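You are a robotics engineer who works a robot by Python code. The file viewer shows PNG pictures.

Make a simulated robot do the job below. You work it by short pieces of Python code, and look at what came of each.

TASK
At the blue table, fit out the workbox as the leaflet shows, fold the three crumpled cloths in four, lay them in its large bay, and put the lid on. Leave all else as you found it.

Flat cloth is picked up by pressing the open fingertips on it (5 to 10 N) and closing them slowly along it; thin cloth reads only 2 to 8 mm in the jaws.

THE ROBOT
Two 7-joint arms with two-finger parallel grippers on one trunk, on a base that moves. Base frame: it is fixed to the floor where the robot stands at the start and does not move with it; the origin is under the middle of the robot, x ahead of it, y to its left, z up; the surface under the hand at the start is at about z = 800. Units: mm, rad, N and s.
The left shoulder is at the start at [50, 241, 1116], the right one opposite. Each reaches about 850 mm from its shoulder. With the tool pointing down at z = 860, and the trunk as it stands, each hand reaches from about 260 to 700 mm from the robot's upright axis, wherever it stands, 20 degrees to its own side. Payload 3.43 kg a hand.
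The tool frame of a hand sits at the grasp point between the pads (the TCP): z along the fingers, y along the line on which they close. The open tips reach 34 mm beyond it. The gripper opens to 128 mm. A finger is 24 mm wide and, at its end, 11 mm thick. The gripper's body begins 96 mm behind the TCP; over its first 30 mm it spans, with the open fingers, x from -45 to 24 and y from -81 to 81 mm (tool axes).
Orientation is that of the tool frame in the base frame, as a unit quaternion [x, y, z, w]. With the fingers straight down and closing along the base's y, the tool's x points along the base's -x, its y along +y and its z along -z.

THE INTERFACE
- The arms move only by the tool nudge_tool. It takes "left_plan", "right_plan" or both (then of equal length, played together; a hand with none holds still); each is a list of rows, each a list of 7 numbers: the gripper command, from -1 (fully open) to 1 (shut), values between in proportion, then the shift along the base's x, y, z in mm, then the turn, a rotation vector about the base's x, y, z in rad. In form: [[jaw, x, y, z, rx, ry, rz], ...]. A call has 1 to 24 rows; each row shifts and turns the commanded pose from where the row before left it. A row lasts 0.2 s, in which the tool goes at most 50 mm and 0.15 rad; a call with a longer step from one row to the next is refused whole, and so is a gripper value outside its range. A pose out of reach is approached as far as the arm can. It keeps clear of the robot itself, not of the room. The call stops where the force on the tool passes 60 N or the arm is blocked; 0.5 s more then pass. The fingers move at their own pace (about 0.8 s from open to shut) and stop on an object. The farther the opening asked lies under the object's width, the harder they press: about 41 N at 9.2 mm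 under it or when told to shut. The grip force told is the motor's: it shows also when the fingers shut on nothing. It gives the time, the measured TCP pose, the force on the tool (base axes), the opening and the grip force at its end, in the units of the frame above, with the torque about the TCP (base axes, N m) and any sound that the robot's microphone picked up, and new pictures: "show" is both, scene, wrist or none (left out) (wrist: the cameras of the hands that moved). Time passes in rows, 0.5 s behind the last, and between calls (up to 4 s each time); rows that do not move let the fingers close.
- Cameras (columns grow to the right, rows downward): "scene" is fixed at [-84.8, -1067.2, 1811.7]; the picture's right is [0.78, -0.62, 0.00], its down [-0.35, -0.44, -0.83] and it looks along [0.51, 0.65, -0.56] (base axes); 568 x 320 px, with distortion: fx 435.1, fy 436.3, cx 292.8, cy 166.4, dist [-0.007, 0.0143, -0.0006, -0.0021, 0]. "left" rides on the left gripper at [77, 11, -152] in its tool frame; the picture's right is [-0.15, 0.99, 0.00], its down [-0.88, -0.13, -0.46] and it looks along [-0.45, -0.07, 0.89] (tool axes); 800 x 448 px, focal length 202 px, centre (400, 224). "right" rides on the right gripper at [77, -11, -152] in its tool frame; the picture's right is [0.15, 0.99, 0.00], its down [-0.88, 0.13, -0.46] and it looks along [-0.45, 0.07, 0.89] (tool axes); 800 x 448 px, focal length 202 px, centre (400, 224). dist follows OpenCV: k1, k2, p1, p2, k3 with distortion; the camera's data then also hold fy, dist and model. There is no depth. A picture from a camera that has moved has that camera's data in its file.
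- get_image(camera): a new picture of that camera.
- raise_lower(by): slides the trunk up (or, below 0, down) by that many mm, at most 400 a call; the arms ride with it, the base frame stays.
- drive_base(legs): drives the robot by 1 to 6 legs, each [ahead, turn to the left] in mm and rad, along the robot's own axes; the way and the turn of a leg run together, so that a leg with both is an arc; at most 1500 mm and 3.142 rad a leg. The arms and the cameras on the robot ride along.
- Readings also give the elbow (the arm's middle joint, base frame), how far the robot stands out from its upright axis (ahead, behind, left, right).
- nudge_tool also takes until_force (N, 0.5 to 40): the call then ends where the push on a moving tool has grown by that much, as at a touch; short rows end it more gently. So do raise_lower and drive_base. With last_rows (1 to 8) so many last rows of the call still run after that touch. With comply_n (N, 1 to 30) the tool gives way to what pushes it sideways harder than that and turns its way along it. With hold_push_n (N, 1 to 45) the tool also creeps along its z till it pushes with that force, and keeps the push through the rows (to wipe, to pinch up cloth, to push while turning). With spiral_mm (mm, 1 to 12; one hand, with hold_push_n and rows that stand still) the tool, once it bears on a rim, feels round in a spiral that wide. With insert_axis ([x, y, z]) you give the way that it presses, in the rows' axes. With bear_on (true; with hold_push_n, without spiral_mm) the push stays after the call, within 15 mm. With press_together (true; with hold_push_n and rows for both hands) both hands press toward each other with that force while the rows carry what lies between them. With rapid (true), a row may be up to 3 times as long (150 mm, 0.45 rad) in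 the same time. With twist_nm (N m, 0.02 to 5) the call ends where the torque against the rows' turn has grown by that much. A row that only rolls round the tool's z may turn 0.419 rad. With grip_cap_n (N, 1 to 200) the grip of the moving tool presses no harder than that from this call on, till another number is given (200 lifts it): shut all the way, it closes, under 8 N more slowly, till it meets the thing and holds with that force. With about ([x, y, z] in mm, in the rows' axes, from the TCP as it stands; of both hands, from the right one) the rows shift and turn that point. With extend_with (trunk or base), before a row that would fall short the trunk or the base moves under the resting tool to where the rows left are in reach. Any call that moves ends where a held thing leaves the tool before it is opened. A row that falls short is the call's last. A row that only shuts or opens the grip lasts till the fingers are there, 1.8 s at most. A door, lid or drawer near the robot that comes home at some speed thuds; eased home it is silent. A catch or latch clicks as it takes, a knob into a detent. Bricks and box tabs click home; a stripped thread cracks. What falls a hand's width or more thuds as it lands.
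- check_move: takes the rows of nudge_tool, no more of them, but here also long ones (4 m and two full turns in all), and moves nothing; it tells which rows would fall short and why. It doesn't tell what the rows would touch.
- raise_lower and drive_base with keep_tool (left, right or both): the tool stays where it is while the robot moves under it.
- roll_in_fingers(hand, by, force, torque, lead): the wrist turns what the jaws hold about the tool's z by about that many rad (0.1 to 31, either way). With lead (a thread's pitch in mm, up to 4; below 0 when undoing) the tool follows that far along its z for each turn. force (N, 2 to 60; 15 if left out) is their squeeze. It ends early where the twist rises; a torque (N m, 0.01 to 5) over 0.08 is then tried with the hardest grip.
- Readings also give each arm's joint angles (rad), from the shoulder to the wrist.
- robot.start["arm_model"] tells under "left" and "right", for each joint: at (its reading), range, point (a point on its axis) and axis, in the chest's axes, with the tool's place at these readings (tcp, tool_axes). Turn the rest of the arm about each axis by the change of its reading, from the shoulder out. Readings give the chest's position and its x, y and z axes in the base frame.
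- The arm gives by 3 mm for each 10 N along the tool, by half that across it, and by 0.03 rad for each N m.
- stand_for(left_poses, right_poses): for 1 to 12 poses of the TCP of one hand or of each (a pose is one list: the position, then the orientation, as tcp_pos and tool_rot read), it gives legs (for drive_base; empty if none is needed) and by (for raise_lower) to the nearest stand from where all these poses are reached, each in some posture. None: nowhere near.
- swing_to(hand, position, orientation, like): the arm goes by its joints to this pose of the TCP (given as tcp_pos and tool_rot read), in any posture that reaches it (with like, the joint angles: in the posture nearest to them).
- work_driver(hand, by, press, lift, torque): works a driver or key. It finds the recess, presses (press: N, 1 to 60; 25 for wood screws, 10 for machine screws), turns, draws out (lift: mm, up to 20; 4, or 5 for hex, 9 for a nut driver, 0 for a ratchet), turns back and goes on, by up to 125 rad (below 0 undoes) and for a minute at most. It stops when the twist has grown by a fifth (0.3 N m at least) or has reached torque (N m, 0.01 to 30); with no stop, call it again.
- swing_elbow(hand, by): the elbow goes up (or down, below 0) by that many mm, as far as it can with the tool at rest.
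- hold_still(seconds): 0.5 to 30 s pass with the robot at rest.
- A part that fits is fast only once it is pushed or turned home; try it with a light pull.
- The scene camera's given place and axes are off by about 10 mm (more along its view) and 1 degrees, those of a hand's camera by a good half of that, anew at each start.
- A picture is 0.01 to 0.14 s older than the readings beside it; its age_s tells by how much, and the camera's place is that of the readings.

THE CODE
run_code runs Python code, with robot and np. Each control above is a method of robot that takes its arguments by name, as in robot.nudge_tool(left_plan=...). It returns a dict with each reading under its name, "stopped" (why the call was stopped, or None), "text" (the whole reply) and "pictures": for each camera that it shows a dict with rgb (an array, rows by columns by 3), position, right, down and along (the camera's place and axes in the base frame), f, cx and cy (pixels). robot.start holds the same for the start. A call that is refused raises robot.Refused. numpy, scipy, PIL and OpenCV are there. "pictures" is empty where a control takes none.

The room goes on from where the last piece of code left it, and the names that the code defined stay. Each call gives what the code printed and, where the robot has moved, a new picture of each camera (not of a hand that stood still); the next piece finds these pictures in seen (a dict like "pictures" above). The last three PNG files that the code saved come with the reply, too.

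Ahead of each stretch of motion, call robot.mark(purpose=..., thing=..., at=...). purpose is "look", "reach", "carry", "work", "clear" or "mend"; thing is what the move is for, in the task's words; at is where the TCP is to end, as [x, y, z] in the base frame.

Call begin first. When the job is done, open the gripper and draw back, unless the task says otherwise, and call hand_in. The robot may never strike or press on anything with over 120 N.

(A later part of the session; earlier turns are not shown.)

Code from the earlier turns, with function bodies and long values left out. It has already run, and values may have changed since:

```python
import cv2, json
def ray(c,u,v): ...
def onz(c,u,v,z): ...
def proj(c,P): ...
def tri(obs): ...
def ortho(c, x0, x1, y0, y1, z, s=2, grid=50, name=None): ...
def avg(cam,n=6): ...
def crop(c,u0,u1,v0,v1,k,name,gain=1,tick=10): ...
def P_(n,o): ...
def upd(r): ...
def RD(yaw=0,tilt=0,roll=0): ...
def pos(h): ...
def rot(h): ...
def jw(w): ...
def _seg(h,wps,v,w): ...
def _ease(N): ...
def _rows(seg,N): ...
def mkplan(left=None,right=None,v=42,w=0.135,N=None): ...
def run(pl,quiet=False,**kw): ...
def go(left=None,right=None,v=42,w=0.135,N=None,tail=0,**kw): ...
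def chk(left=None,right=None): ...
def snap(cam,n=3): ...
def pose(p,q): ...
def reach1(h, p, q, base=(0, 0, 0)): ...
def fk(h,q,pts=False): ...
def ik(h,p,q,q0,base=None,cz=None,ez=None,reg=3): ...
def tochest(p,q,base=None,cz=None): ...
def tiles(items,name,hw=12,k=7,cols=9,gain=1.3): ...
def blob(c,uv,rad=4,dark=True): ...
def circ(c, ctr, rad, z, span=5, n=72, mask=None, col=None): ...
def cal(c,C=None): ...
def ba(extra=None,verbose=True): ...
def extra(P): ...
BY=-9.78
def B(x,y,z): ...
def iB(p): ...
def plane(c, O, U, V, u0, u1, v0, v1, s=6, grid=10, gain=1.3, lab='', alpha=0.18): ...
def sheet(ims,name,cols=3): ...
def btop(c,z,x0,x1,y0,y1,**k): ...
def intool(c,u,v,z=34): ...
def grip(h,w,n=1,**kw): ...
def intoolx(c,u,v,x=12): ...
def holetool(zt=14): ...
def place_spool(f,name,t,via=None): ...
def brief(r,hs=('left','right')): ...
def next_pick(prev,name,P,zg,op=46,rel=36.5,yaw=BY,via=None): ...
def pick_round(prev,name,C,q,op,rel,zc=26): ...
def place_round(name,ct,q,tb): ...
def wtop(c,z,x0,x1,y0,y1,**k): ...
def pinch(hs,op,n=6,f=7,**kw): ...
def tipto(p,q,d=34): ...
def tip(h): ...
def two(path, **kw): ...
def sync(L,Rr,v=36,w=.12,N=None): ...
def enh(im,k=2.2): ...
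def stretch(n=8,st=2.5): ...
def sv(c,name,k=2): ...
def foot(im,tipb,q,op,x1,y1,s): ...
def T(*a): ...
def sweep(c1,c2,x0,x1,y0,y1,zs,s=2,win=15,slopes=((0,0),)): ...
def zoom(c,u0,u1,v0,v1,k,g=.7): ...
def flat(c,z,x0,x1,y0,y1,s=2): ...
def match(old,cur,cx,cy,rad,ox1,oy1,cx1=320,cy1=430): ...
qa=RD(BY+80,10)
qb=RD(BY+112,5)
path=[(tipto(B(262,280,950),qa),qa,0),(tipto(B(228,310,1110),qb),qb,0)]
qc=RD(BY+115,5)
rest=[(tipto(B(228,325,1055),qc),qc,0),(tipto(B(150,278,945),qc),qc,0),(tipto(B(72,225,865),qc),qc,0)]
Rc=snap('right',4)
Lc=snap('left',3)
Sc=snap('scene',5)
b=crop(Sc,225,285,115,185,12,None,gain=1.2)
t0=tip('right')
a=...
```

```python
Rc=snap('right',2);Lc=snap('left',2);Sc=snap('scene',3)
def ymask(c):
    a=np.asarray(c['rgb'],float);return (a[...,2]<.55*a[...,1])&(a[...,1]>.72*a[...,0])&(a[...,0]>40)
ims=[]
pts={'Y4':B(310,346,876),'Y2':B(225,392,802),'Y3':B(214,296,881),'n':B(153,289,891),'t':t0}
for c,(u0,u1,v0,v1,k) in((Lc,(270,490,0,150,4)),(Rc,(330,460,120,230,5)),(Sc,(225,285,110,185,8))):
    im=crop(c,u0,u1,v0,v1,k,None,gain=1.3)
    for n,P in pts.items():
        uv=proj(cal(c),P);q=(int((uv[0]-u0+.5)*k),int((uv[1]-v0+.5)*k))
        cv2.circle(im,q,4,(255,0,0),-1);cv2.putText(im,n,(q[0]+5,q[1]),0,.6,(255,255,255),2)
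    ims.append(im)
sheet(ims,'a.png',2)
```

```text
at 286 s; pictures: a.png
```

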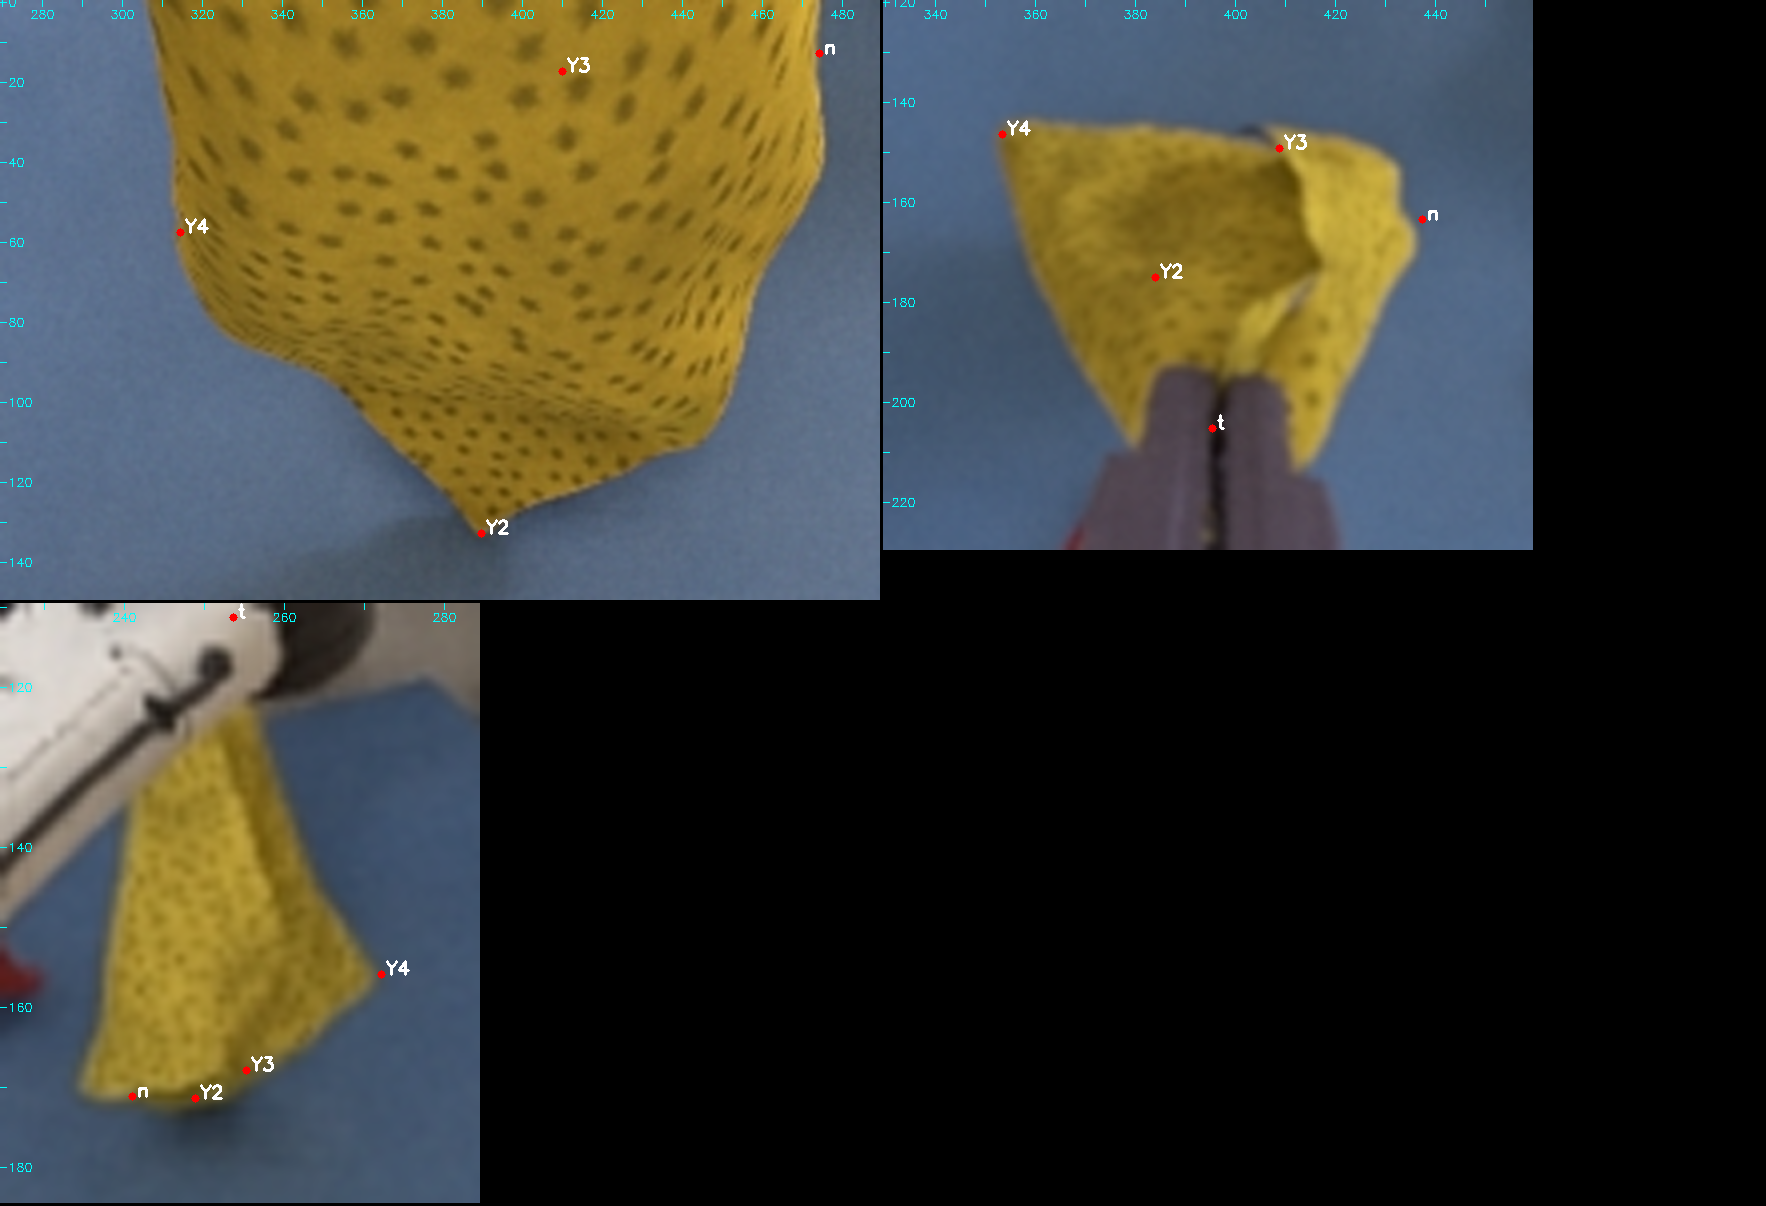

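```python
qc=RD(BY+105,5);qd=RD(BY+100,5)
path=[(tipto(B(160,352,1130),qc),qc,0),(tipto(B(160,335,1085),qc),qc,0),(tipto(B(173,215,975),qd),qd,0),(tipto(B(185,95,885),qd),qd,0)]
chk(right=path)
robot.mark(purpose='work',thing='yellow cloth',at=[float(x) for x in path[-1][0]])
go(right=path,v=34)
Ra=snap('right');La=snap('left');Sa=snap('scene')
a=btop(La,805,40,320,130,470,s=3.3,gain=1.4);sheet([a],'a.png',1)
sv(La,'l.png');crop(Sa,180,380,100,240,7,'s.png',gain=1.2);
```

```text
every row is in reach
right [ 580.6 -119.8  917.8] ytr [90.2  5.  -0. ] F [0.7 1.7 0.4] open 1.7 grip 40.6 elb [ 454. -411. 1187.]
t 290.0 stopped:
at 290 s; pictures: scene, right, a.png, l.png, s.png
```

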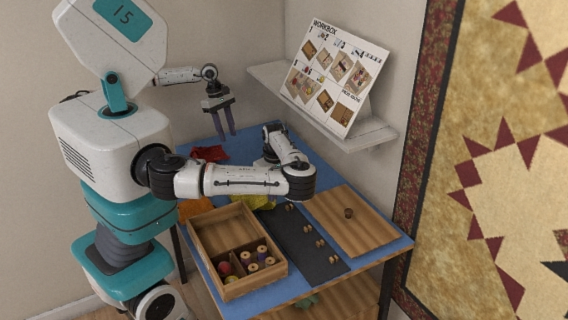

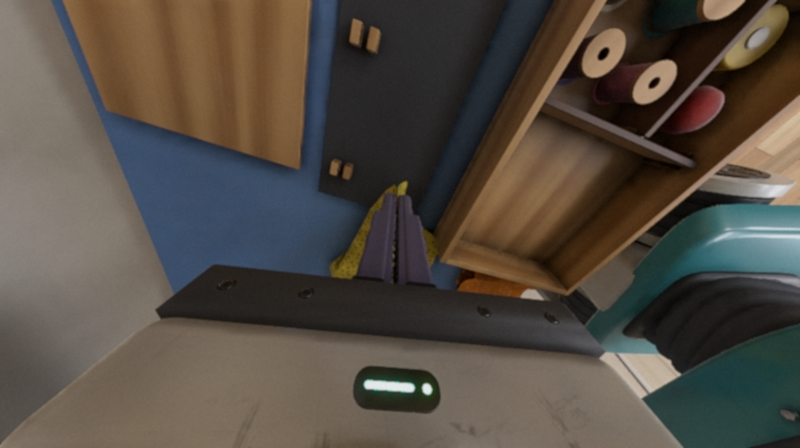

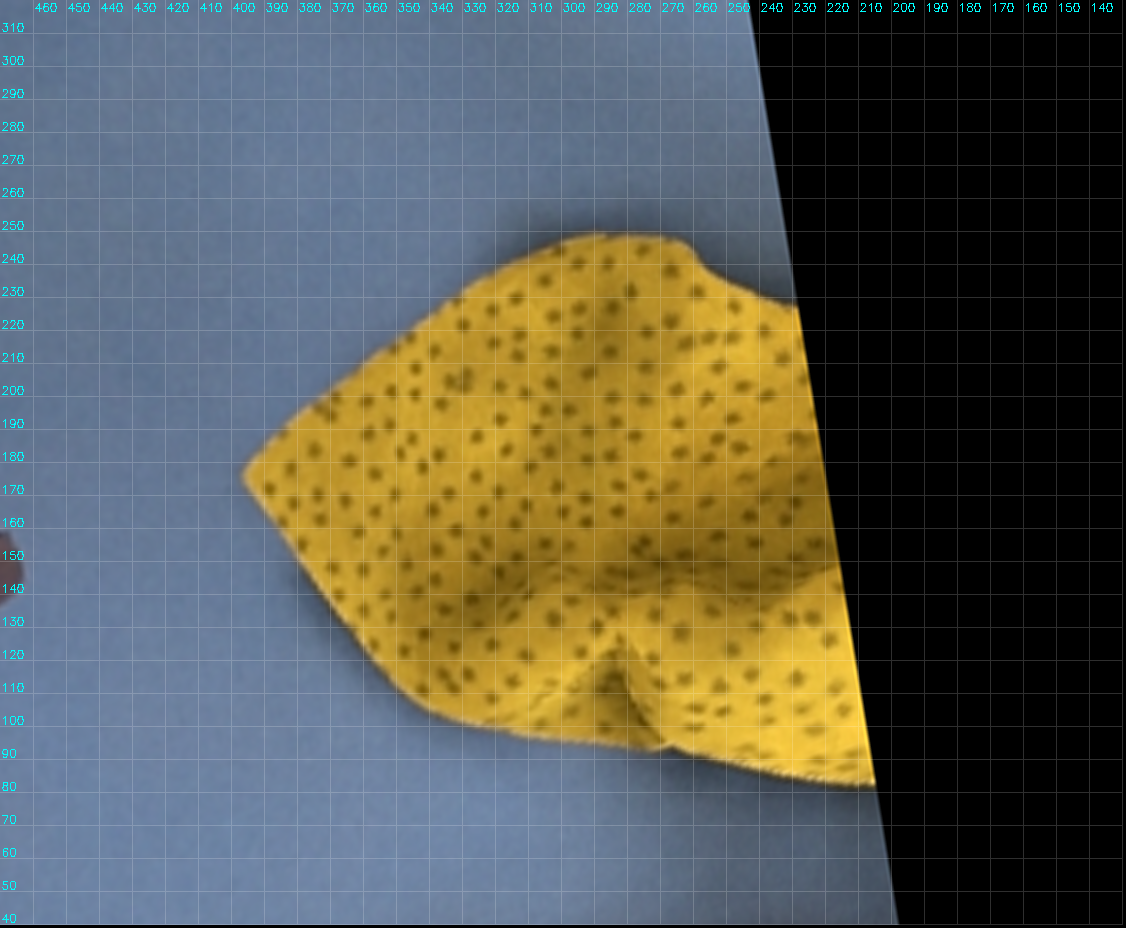

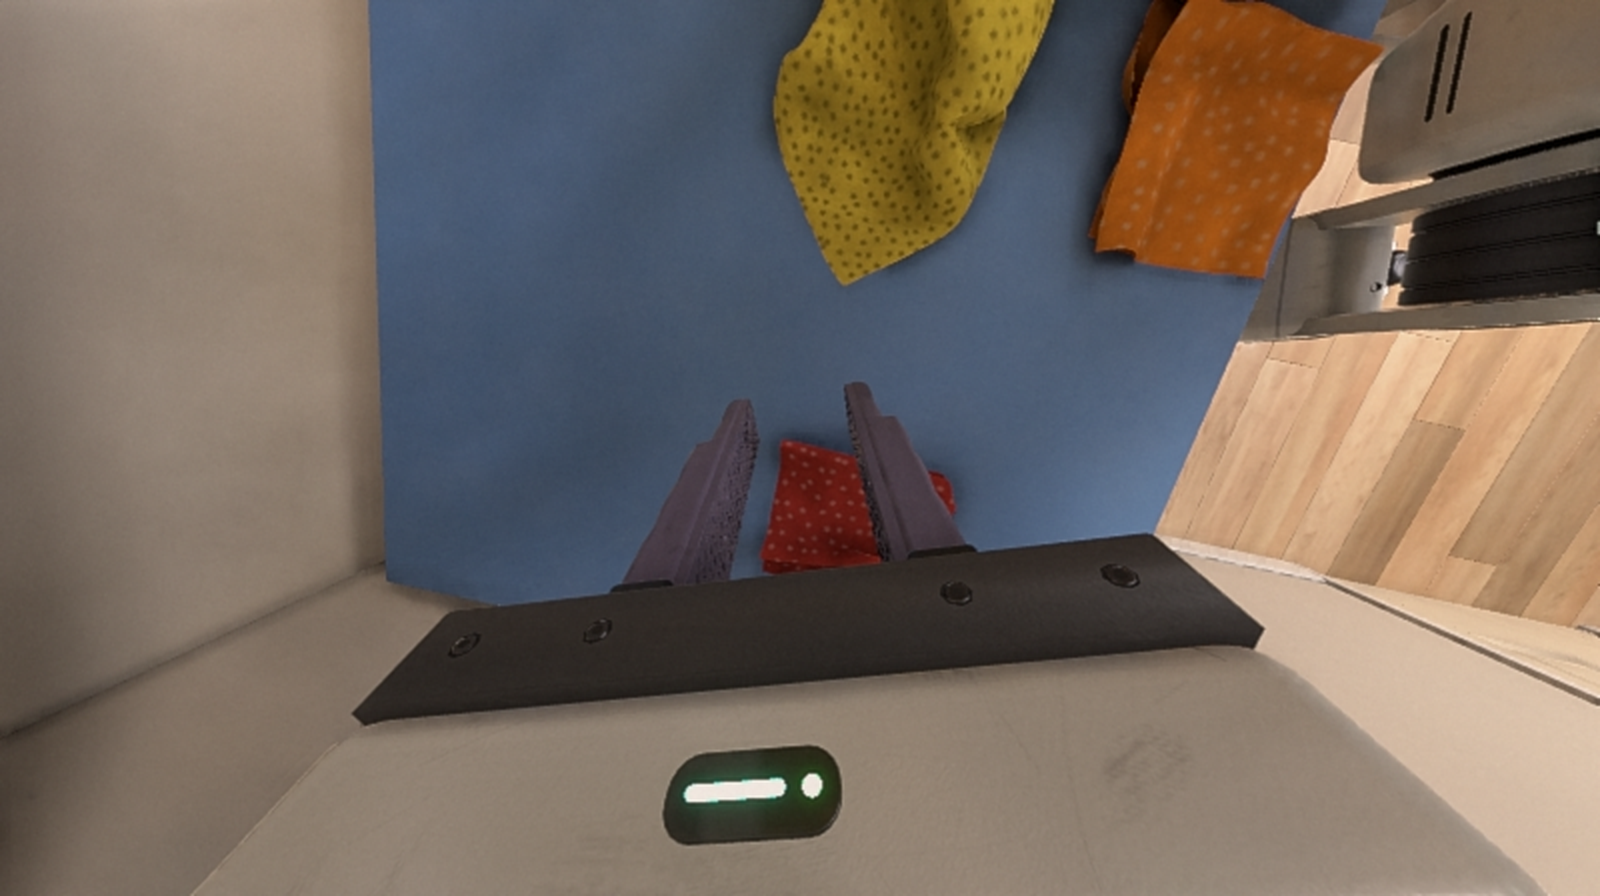

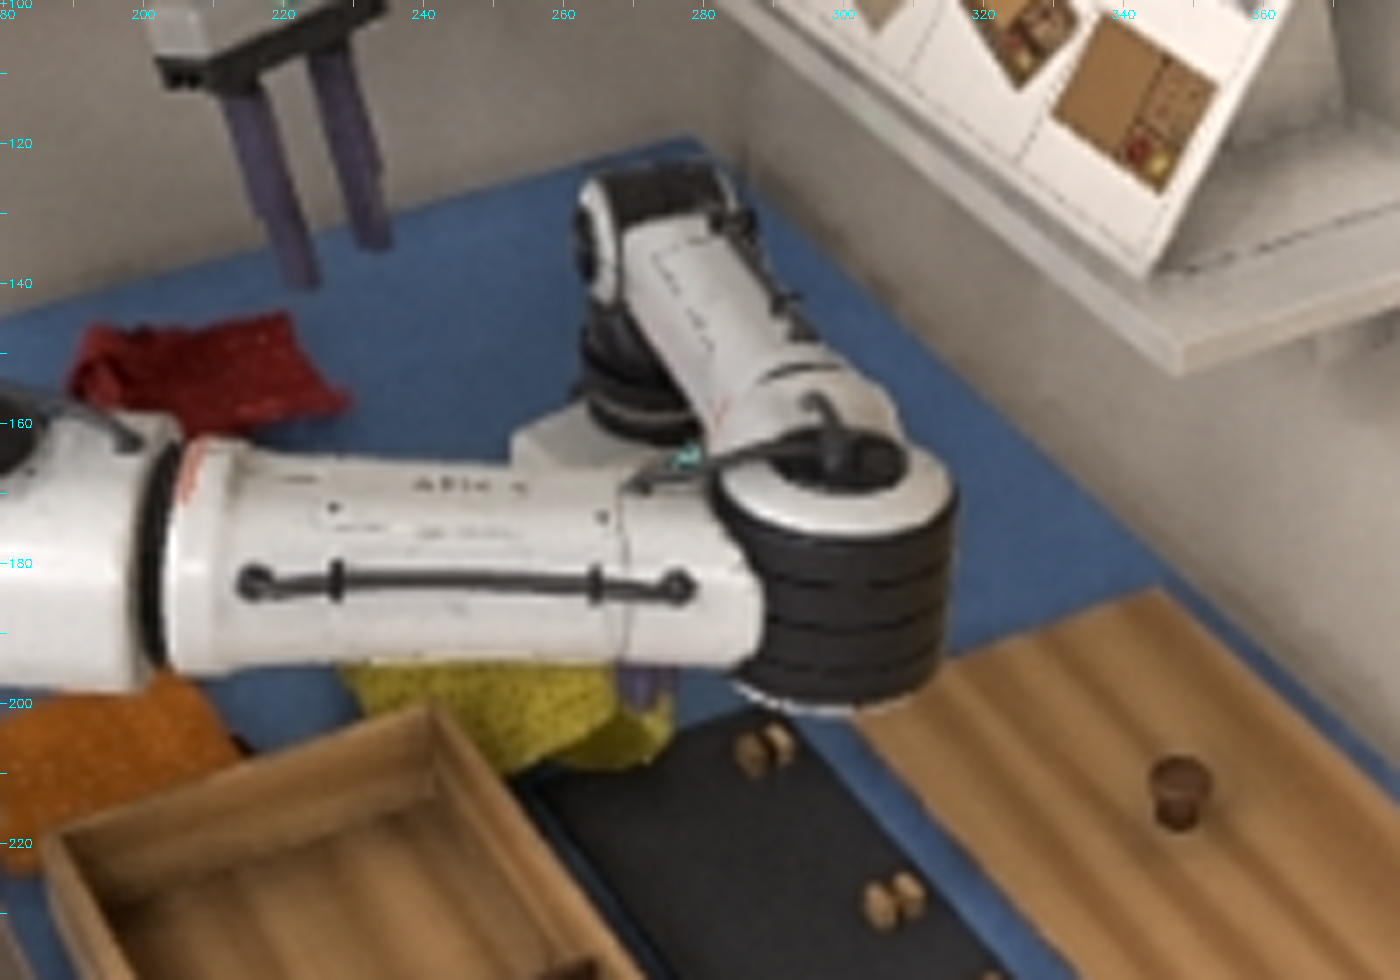

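```python
ql=RD(BY+130,0)
p=tipto(B(163,364,835),ql)
robot.mark(purpose='reach',thing='yellow cloth',at=[float(x) for x in tipto(B(163,364,803),ql)])
chk(left=[(p,ql,44)])
go(left=[(p,ql,44)],v=40)
Lc=snap('left')
im=btop(Lc,802,60,290,160,420,s=4,gain=1.4)
foot(im,(163,364,802),ql,44,290,420,4)
sheet([im],'a.png',1);sv(Lc,'l.png')
```

```text
every row is in reach
left [604.8 151.8 868.5] ytr [120.2  -0.1   0.2] F [ 1.2  0.6 -0.7] open 44.6 grip 0.2 elb [ 413.  379. 1149.]
t 291.5 stopped:
at 291 s; pictures: scene, left, a.png, l.png
```

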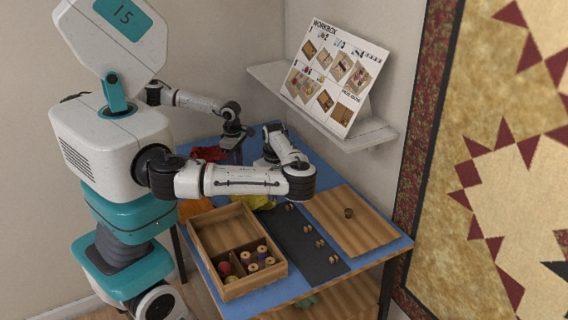

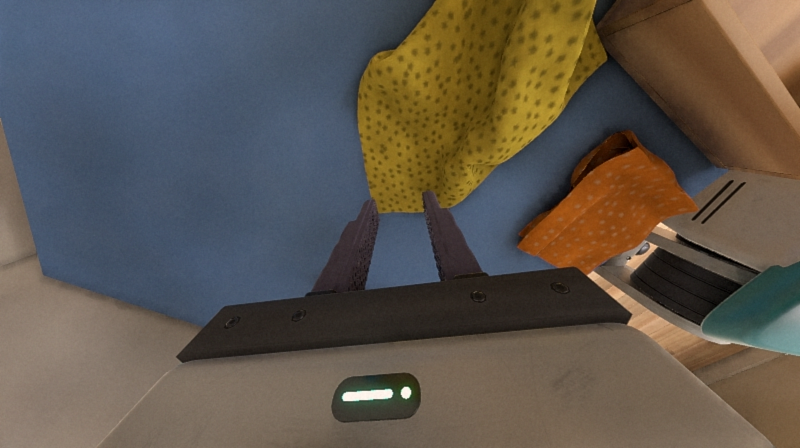

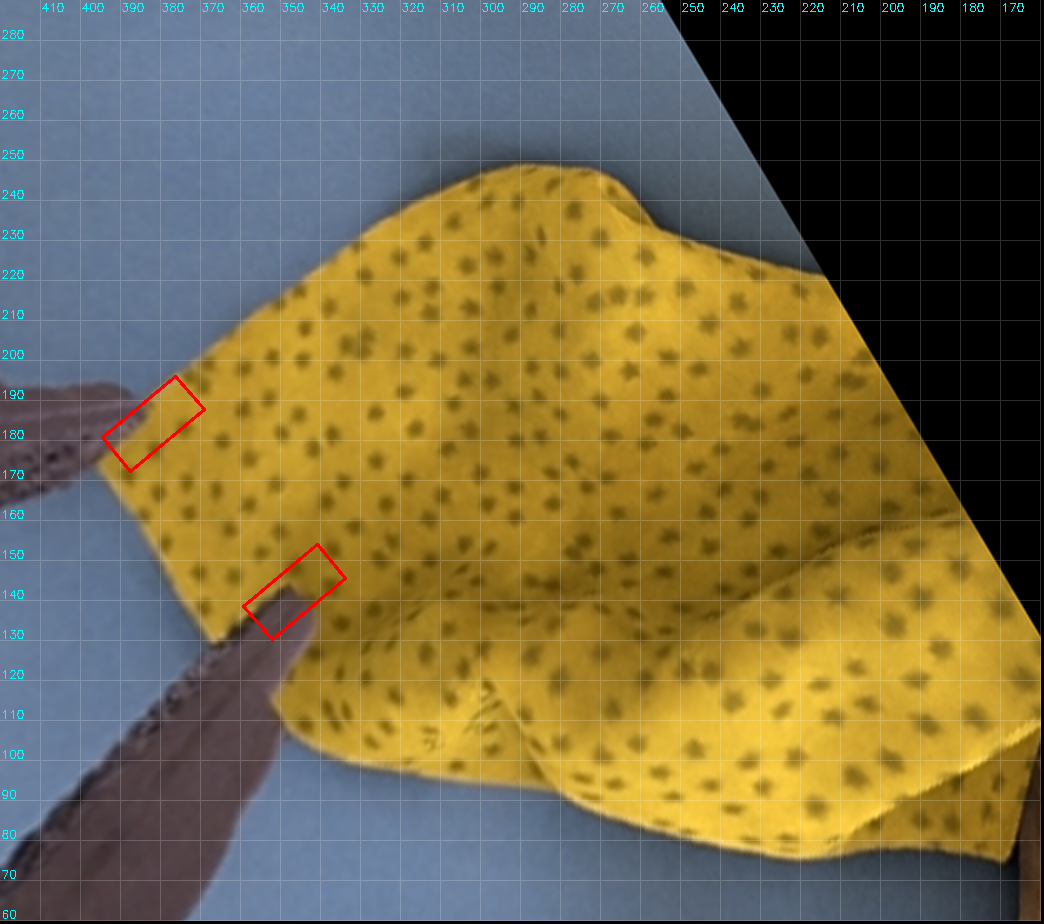

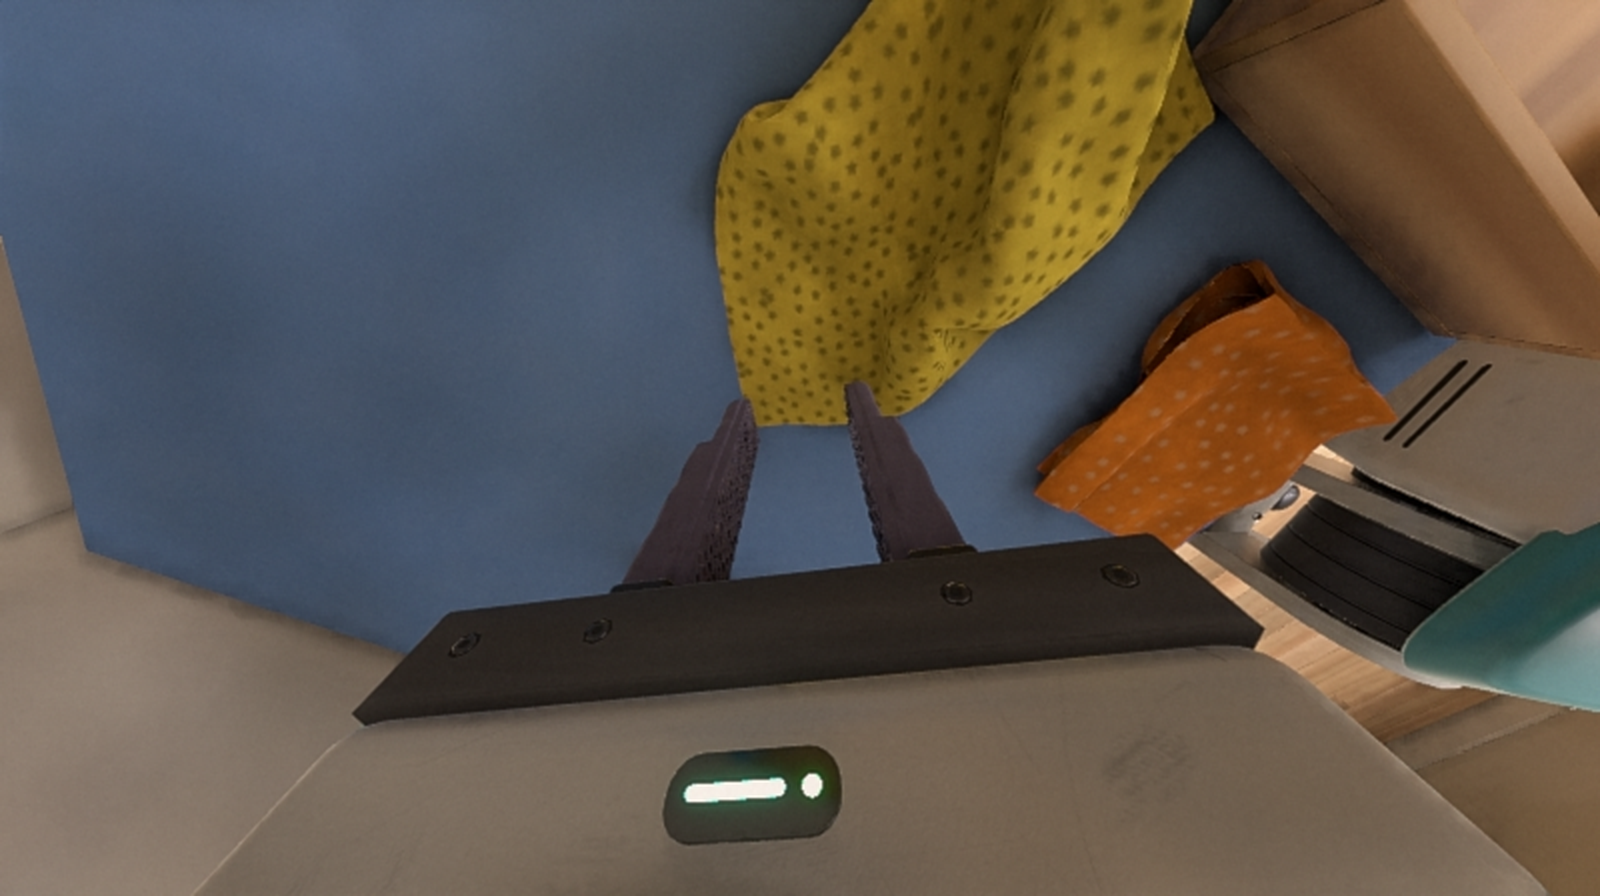

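```python
p=tipto(B(163.5,363.5,805),ql)
go(left=[(p,ql,44)],v=24)
r=pinch(['left'],44,n=7,f=8.5)
print(iB(tip('left')),np.linalg.norm(tip('left')-tip('right')))
```

```text
left [604.5 150.1 839.7] ytr [120.1   0.1  -0.2] F [-1.7  0.8 -0.5] open 44.6 grip 0.1 elb [ 412.  374. 1135.]
t 292.3 stopped:  
left [605.6 149.5 835.2] ytr [120.   -0.1  -0.1] F [-1.7  1.4  9.4] open 2.0 grip 41.1 elb [ 413.  372. 1132.]
t 295.2 stopped:  
[164.5 362.3 801.2] 280.0866465597862
at 295 s; pictures: scene, left
```

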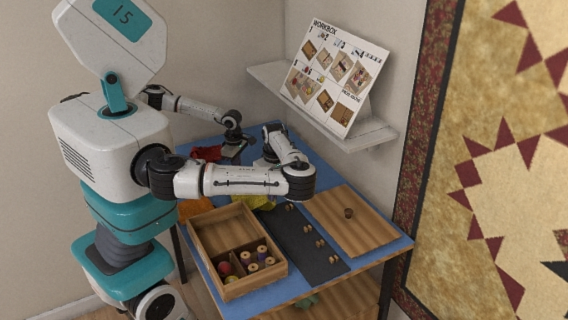

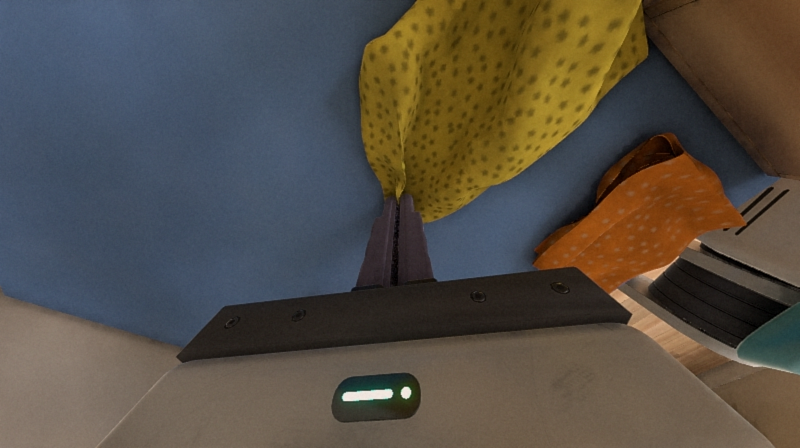

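```python
qr=RD(BY+120,0)
L=[(tipto(B(172,430,900),ql),ql,0),(tipto(B(180,482,1020),ql),ql,0)]
Rr=[(tipto(B(183,152,935),RD(BY+110,2)),RD(BY+110,2),0),(tipto(B(180,202,1020),qr),qr,0)]
chk(left=L,right=Rr)
robot.mark(purpose='work',thing='yellow cloth',at=[float(x) for x in L[-1][0]])
run(sync(L,Rr,v=38))
stretch(n=8,st=2.5)
for i in range(4): robot.get_image(camera='scene')
Rc=snap('right',2);Lc=snap('left',2);Sc=snap('scene',3)
sv(Rc,'r.png');sv(Lc,'l.png');crop(Sc,180,330,80,220,8,'s.png',gain=1.2);
```

```text
every row is in reach
left [ 639.4  265.5 1049.8] ytr [120.5   0.1   0.1] F [ 1.3  0.  -1.9] open 2.0 grip 40.4 elb [ 392.  427. 1235.]
right [ 594.1  -11.4 1053.7] ytr [110.1   0.2  -0.3] F [-0.5  1.8 -1. ] open 1.7 grip 41.8 elb [ 505. -298. 1252.]
t 297.5 stopped:  
left [ 642.9  284.8 1049.9] ytr [120.5  -0.    0. ] F [ 0.2 -1.6 -1.1] open 2.0 grip 40.7 elb [ 387.  434. 1235.]
right [ 591.3  -30.6 1054.2] ytr [110.5   0.2  -0. ] F [0.2 1.5 0.7] open 1.7 grip 40.9 elb [ 500. -315. 1250.]
t 299.4 stopped:  
[ 178.3  502.  1015.9] [ 181.   182.5 1020.2] 319.53139716651907
at 301 s; pictures: scene, right, left, r.png, l.png, s.png
```

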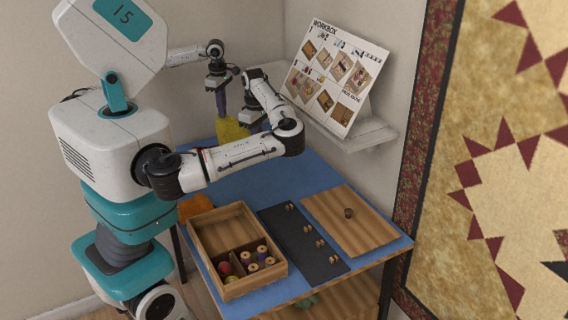

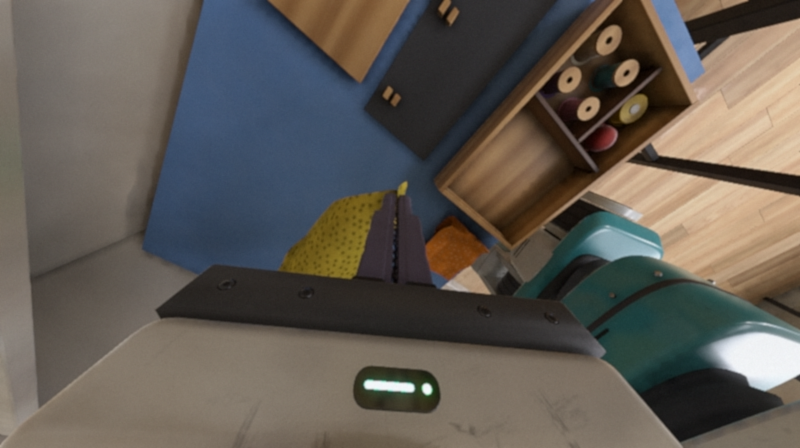

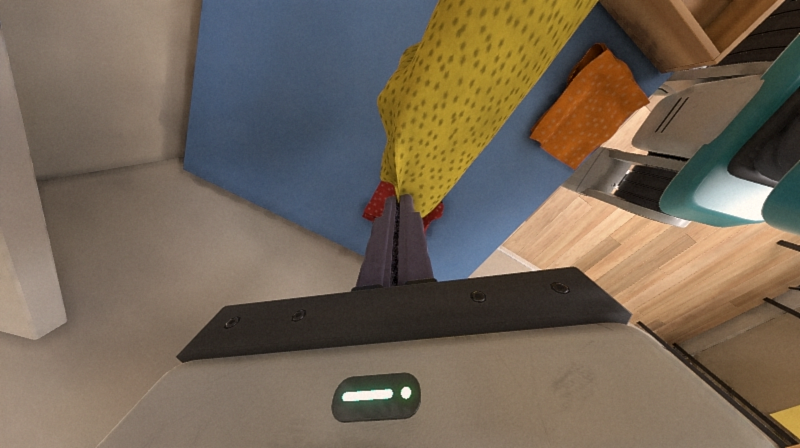

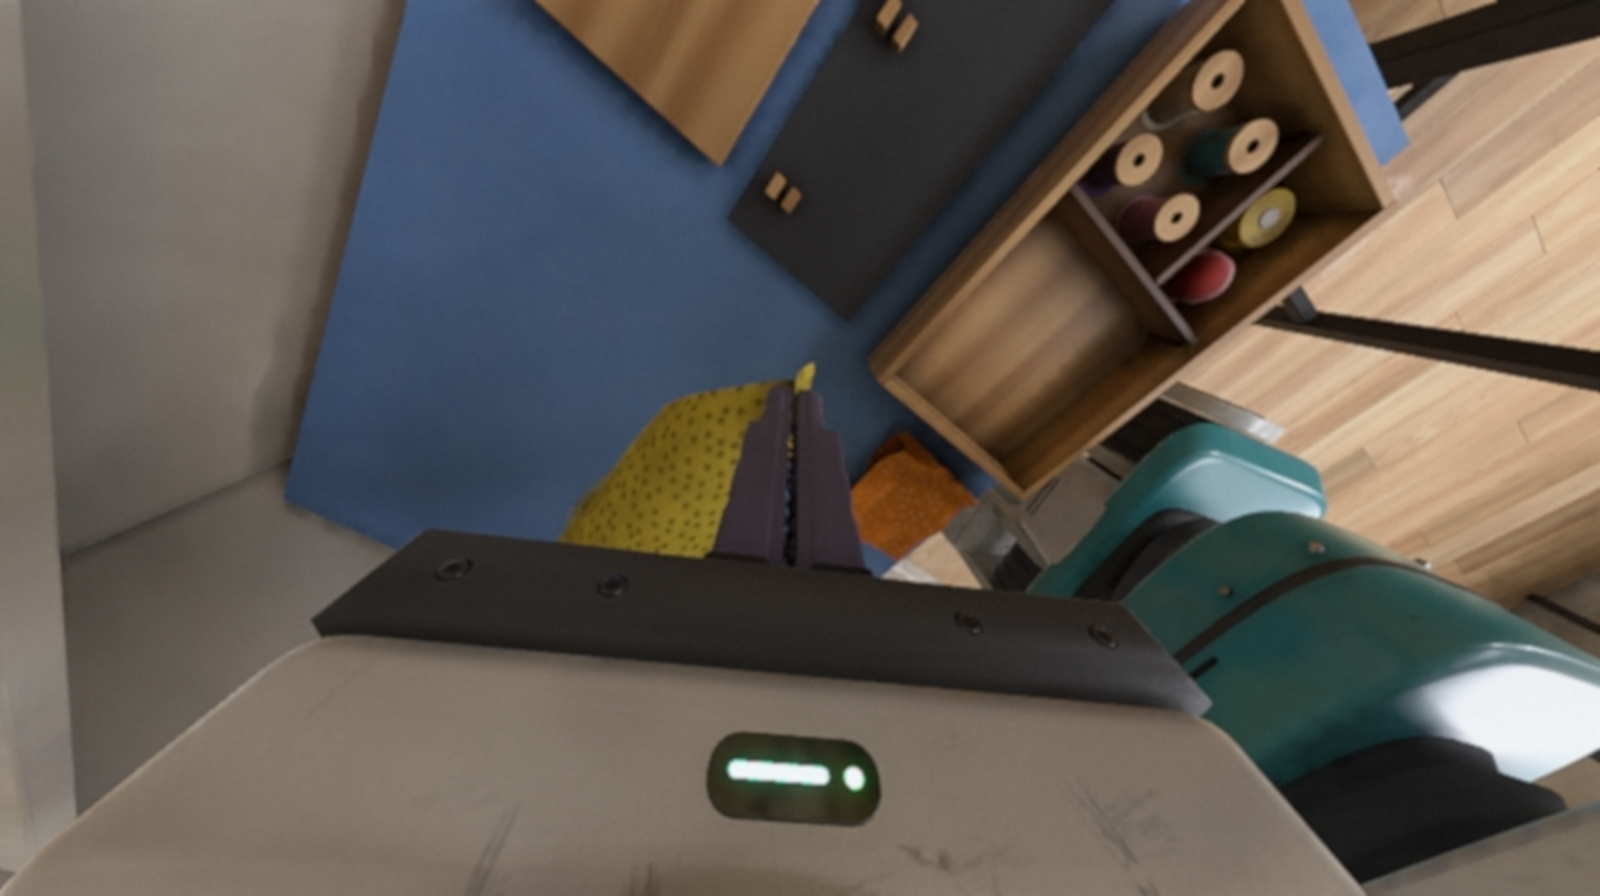

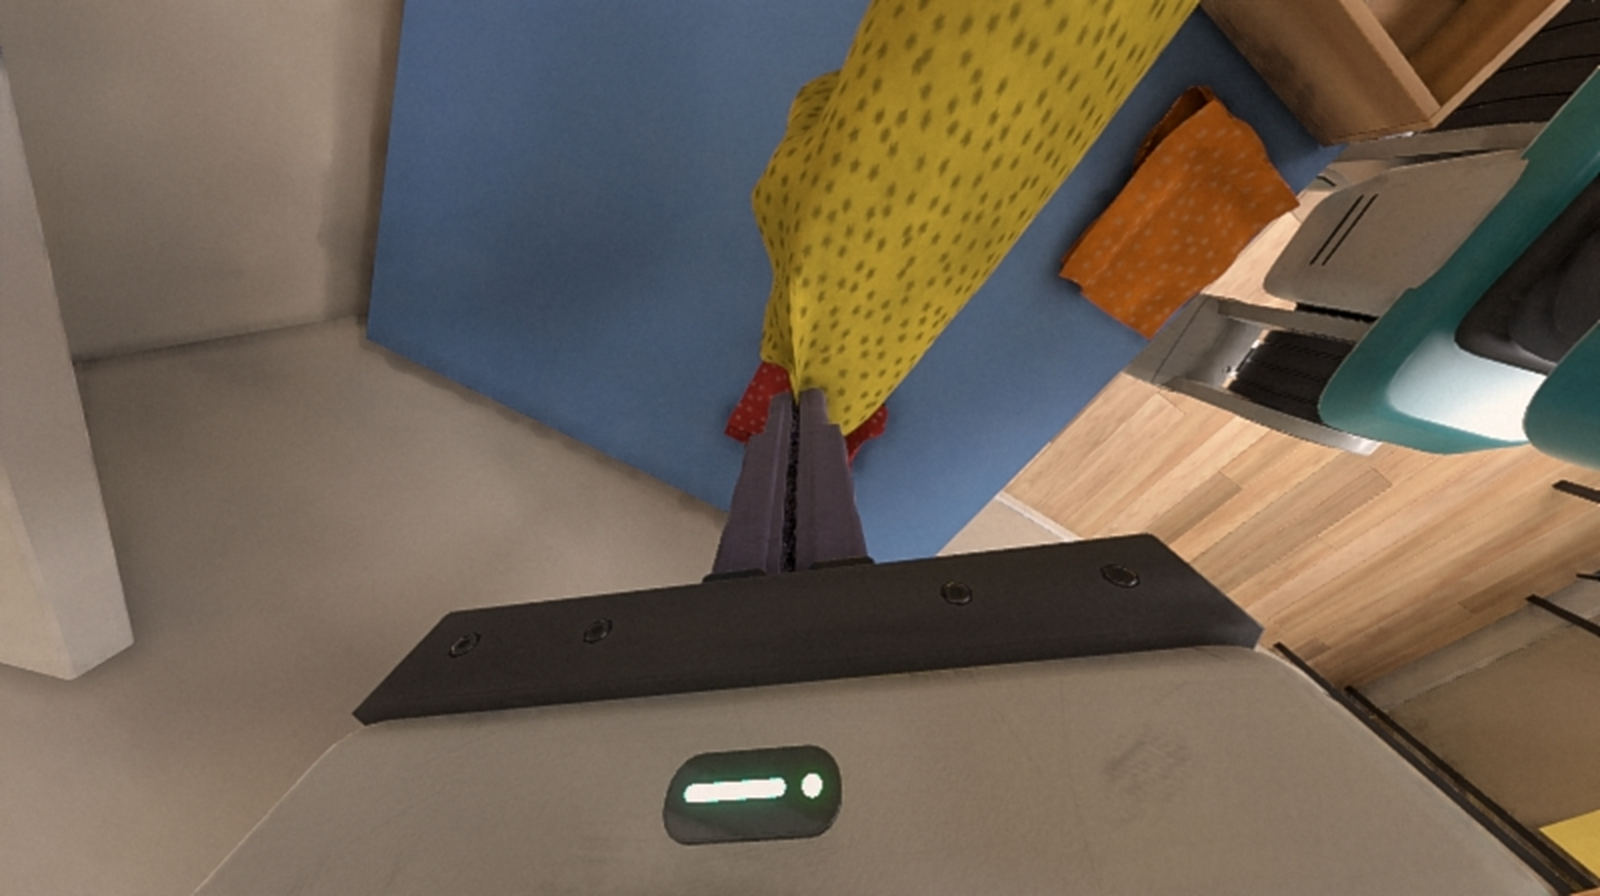

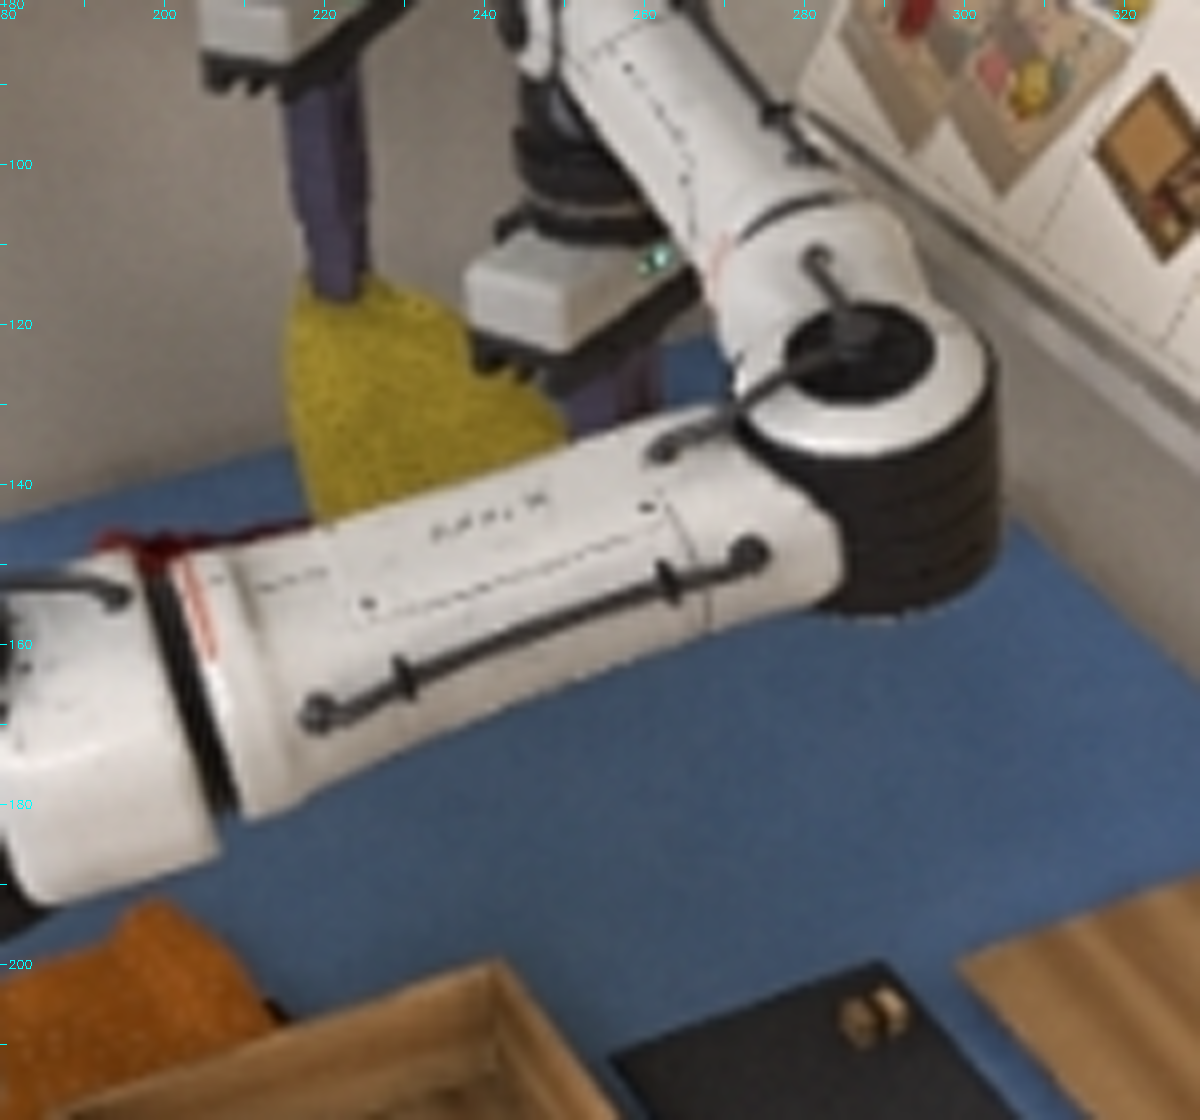

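```python
pth=[((125,338,1010),158,ql,qr),((118,336,975),158,ql,qr),((185,334,905),158,ql,qr),((256,332,838),157,ql,qr)]
L,Rr=two(pth)
chk(left=L,right=Rr)
robot.mark(purpose='work',thing='yellow cloth',at=[float(x) for x in L[-1][0]])
run(sync(L,Rr,v=30))
Rd=snap('right',2);Ld=snap('left',3);Sd=snap('scene',3)
im=btop(Ld,803,30,320,170,520,s=3.2,gain=1.4);sheet([im],'a.png',1)
sv(Ld,'l.png');crop(Sd,180,330,110,230,8,'s.png',gain=1.2);
```

```text
every row is in reach
left [717.2 259.7 871.9] ytr [119.9   0.1  -0.1] F [-1.8  0.2 -1.7] open 2.0 grip 41.5 elb [ 430.  337. 1154.]
right [663.5 -51.3 870.9] ytr [110.   -0.2  -0.1] F [-0.1  1.9  1.5] open 1.7 grip 41.5 elb [ 504. -299. 1166.]
t 304.1 stopped:
at 304 s; pictures: scene, right, left, a.png, l.png, s.png
```

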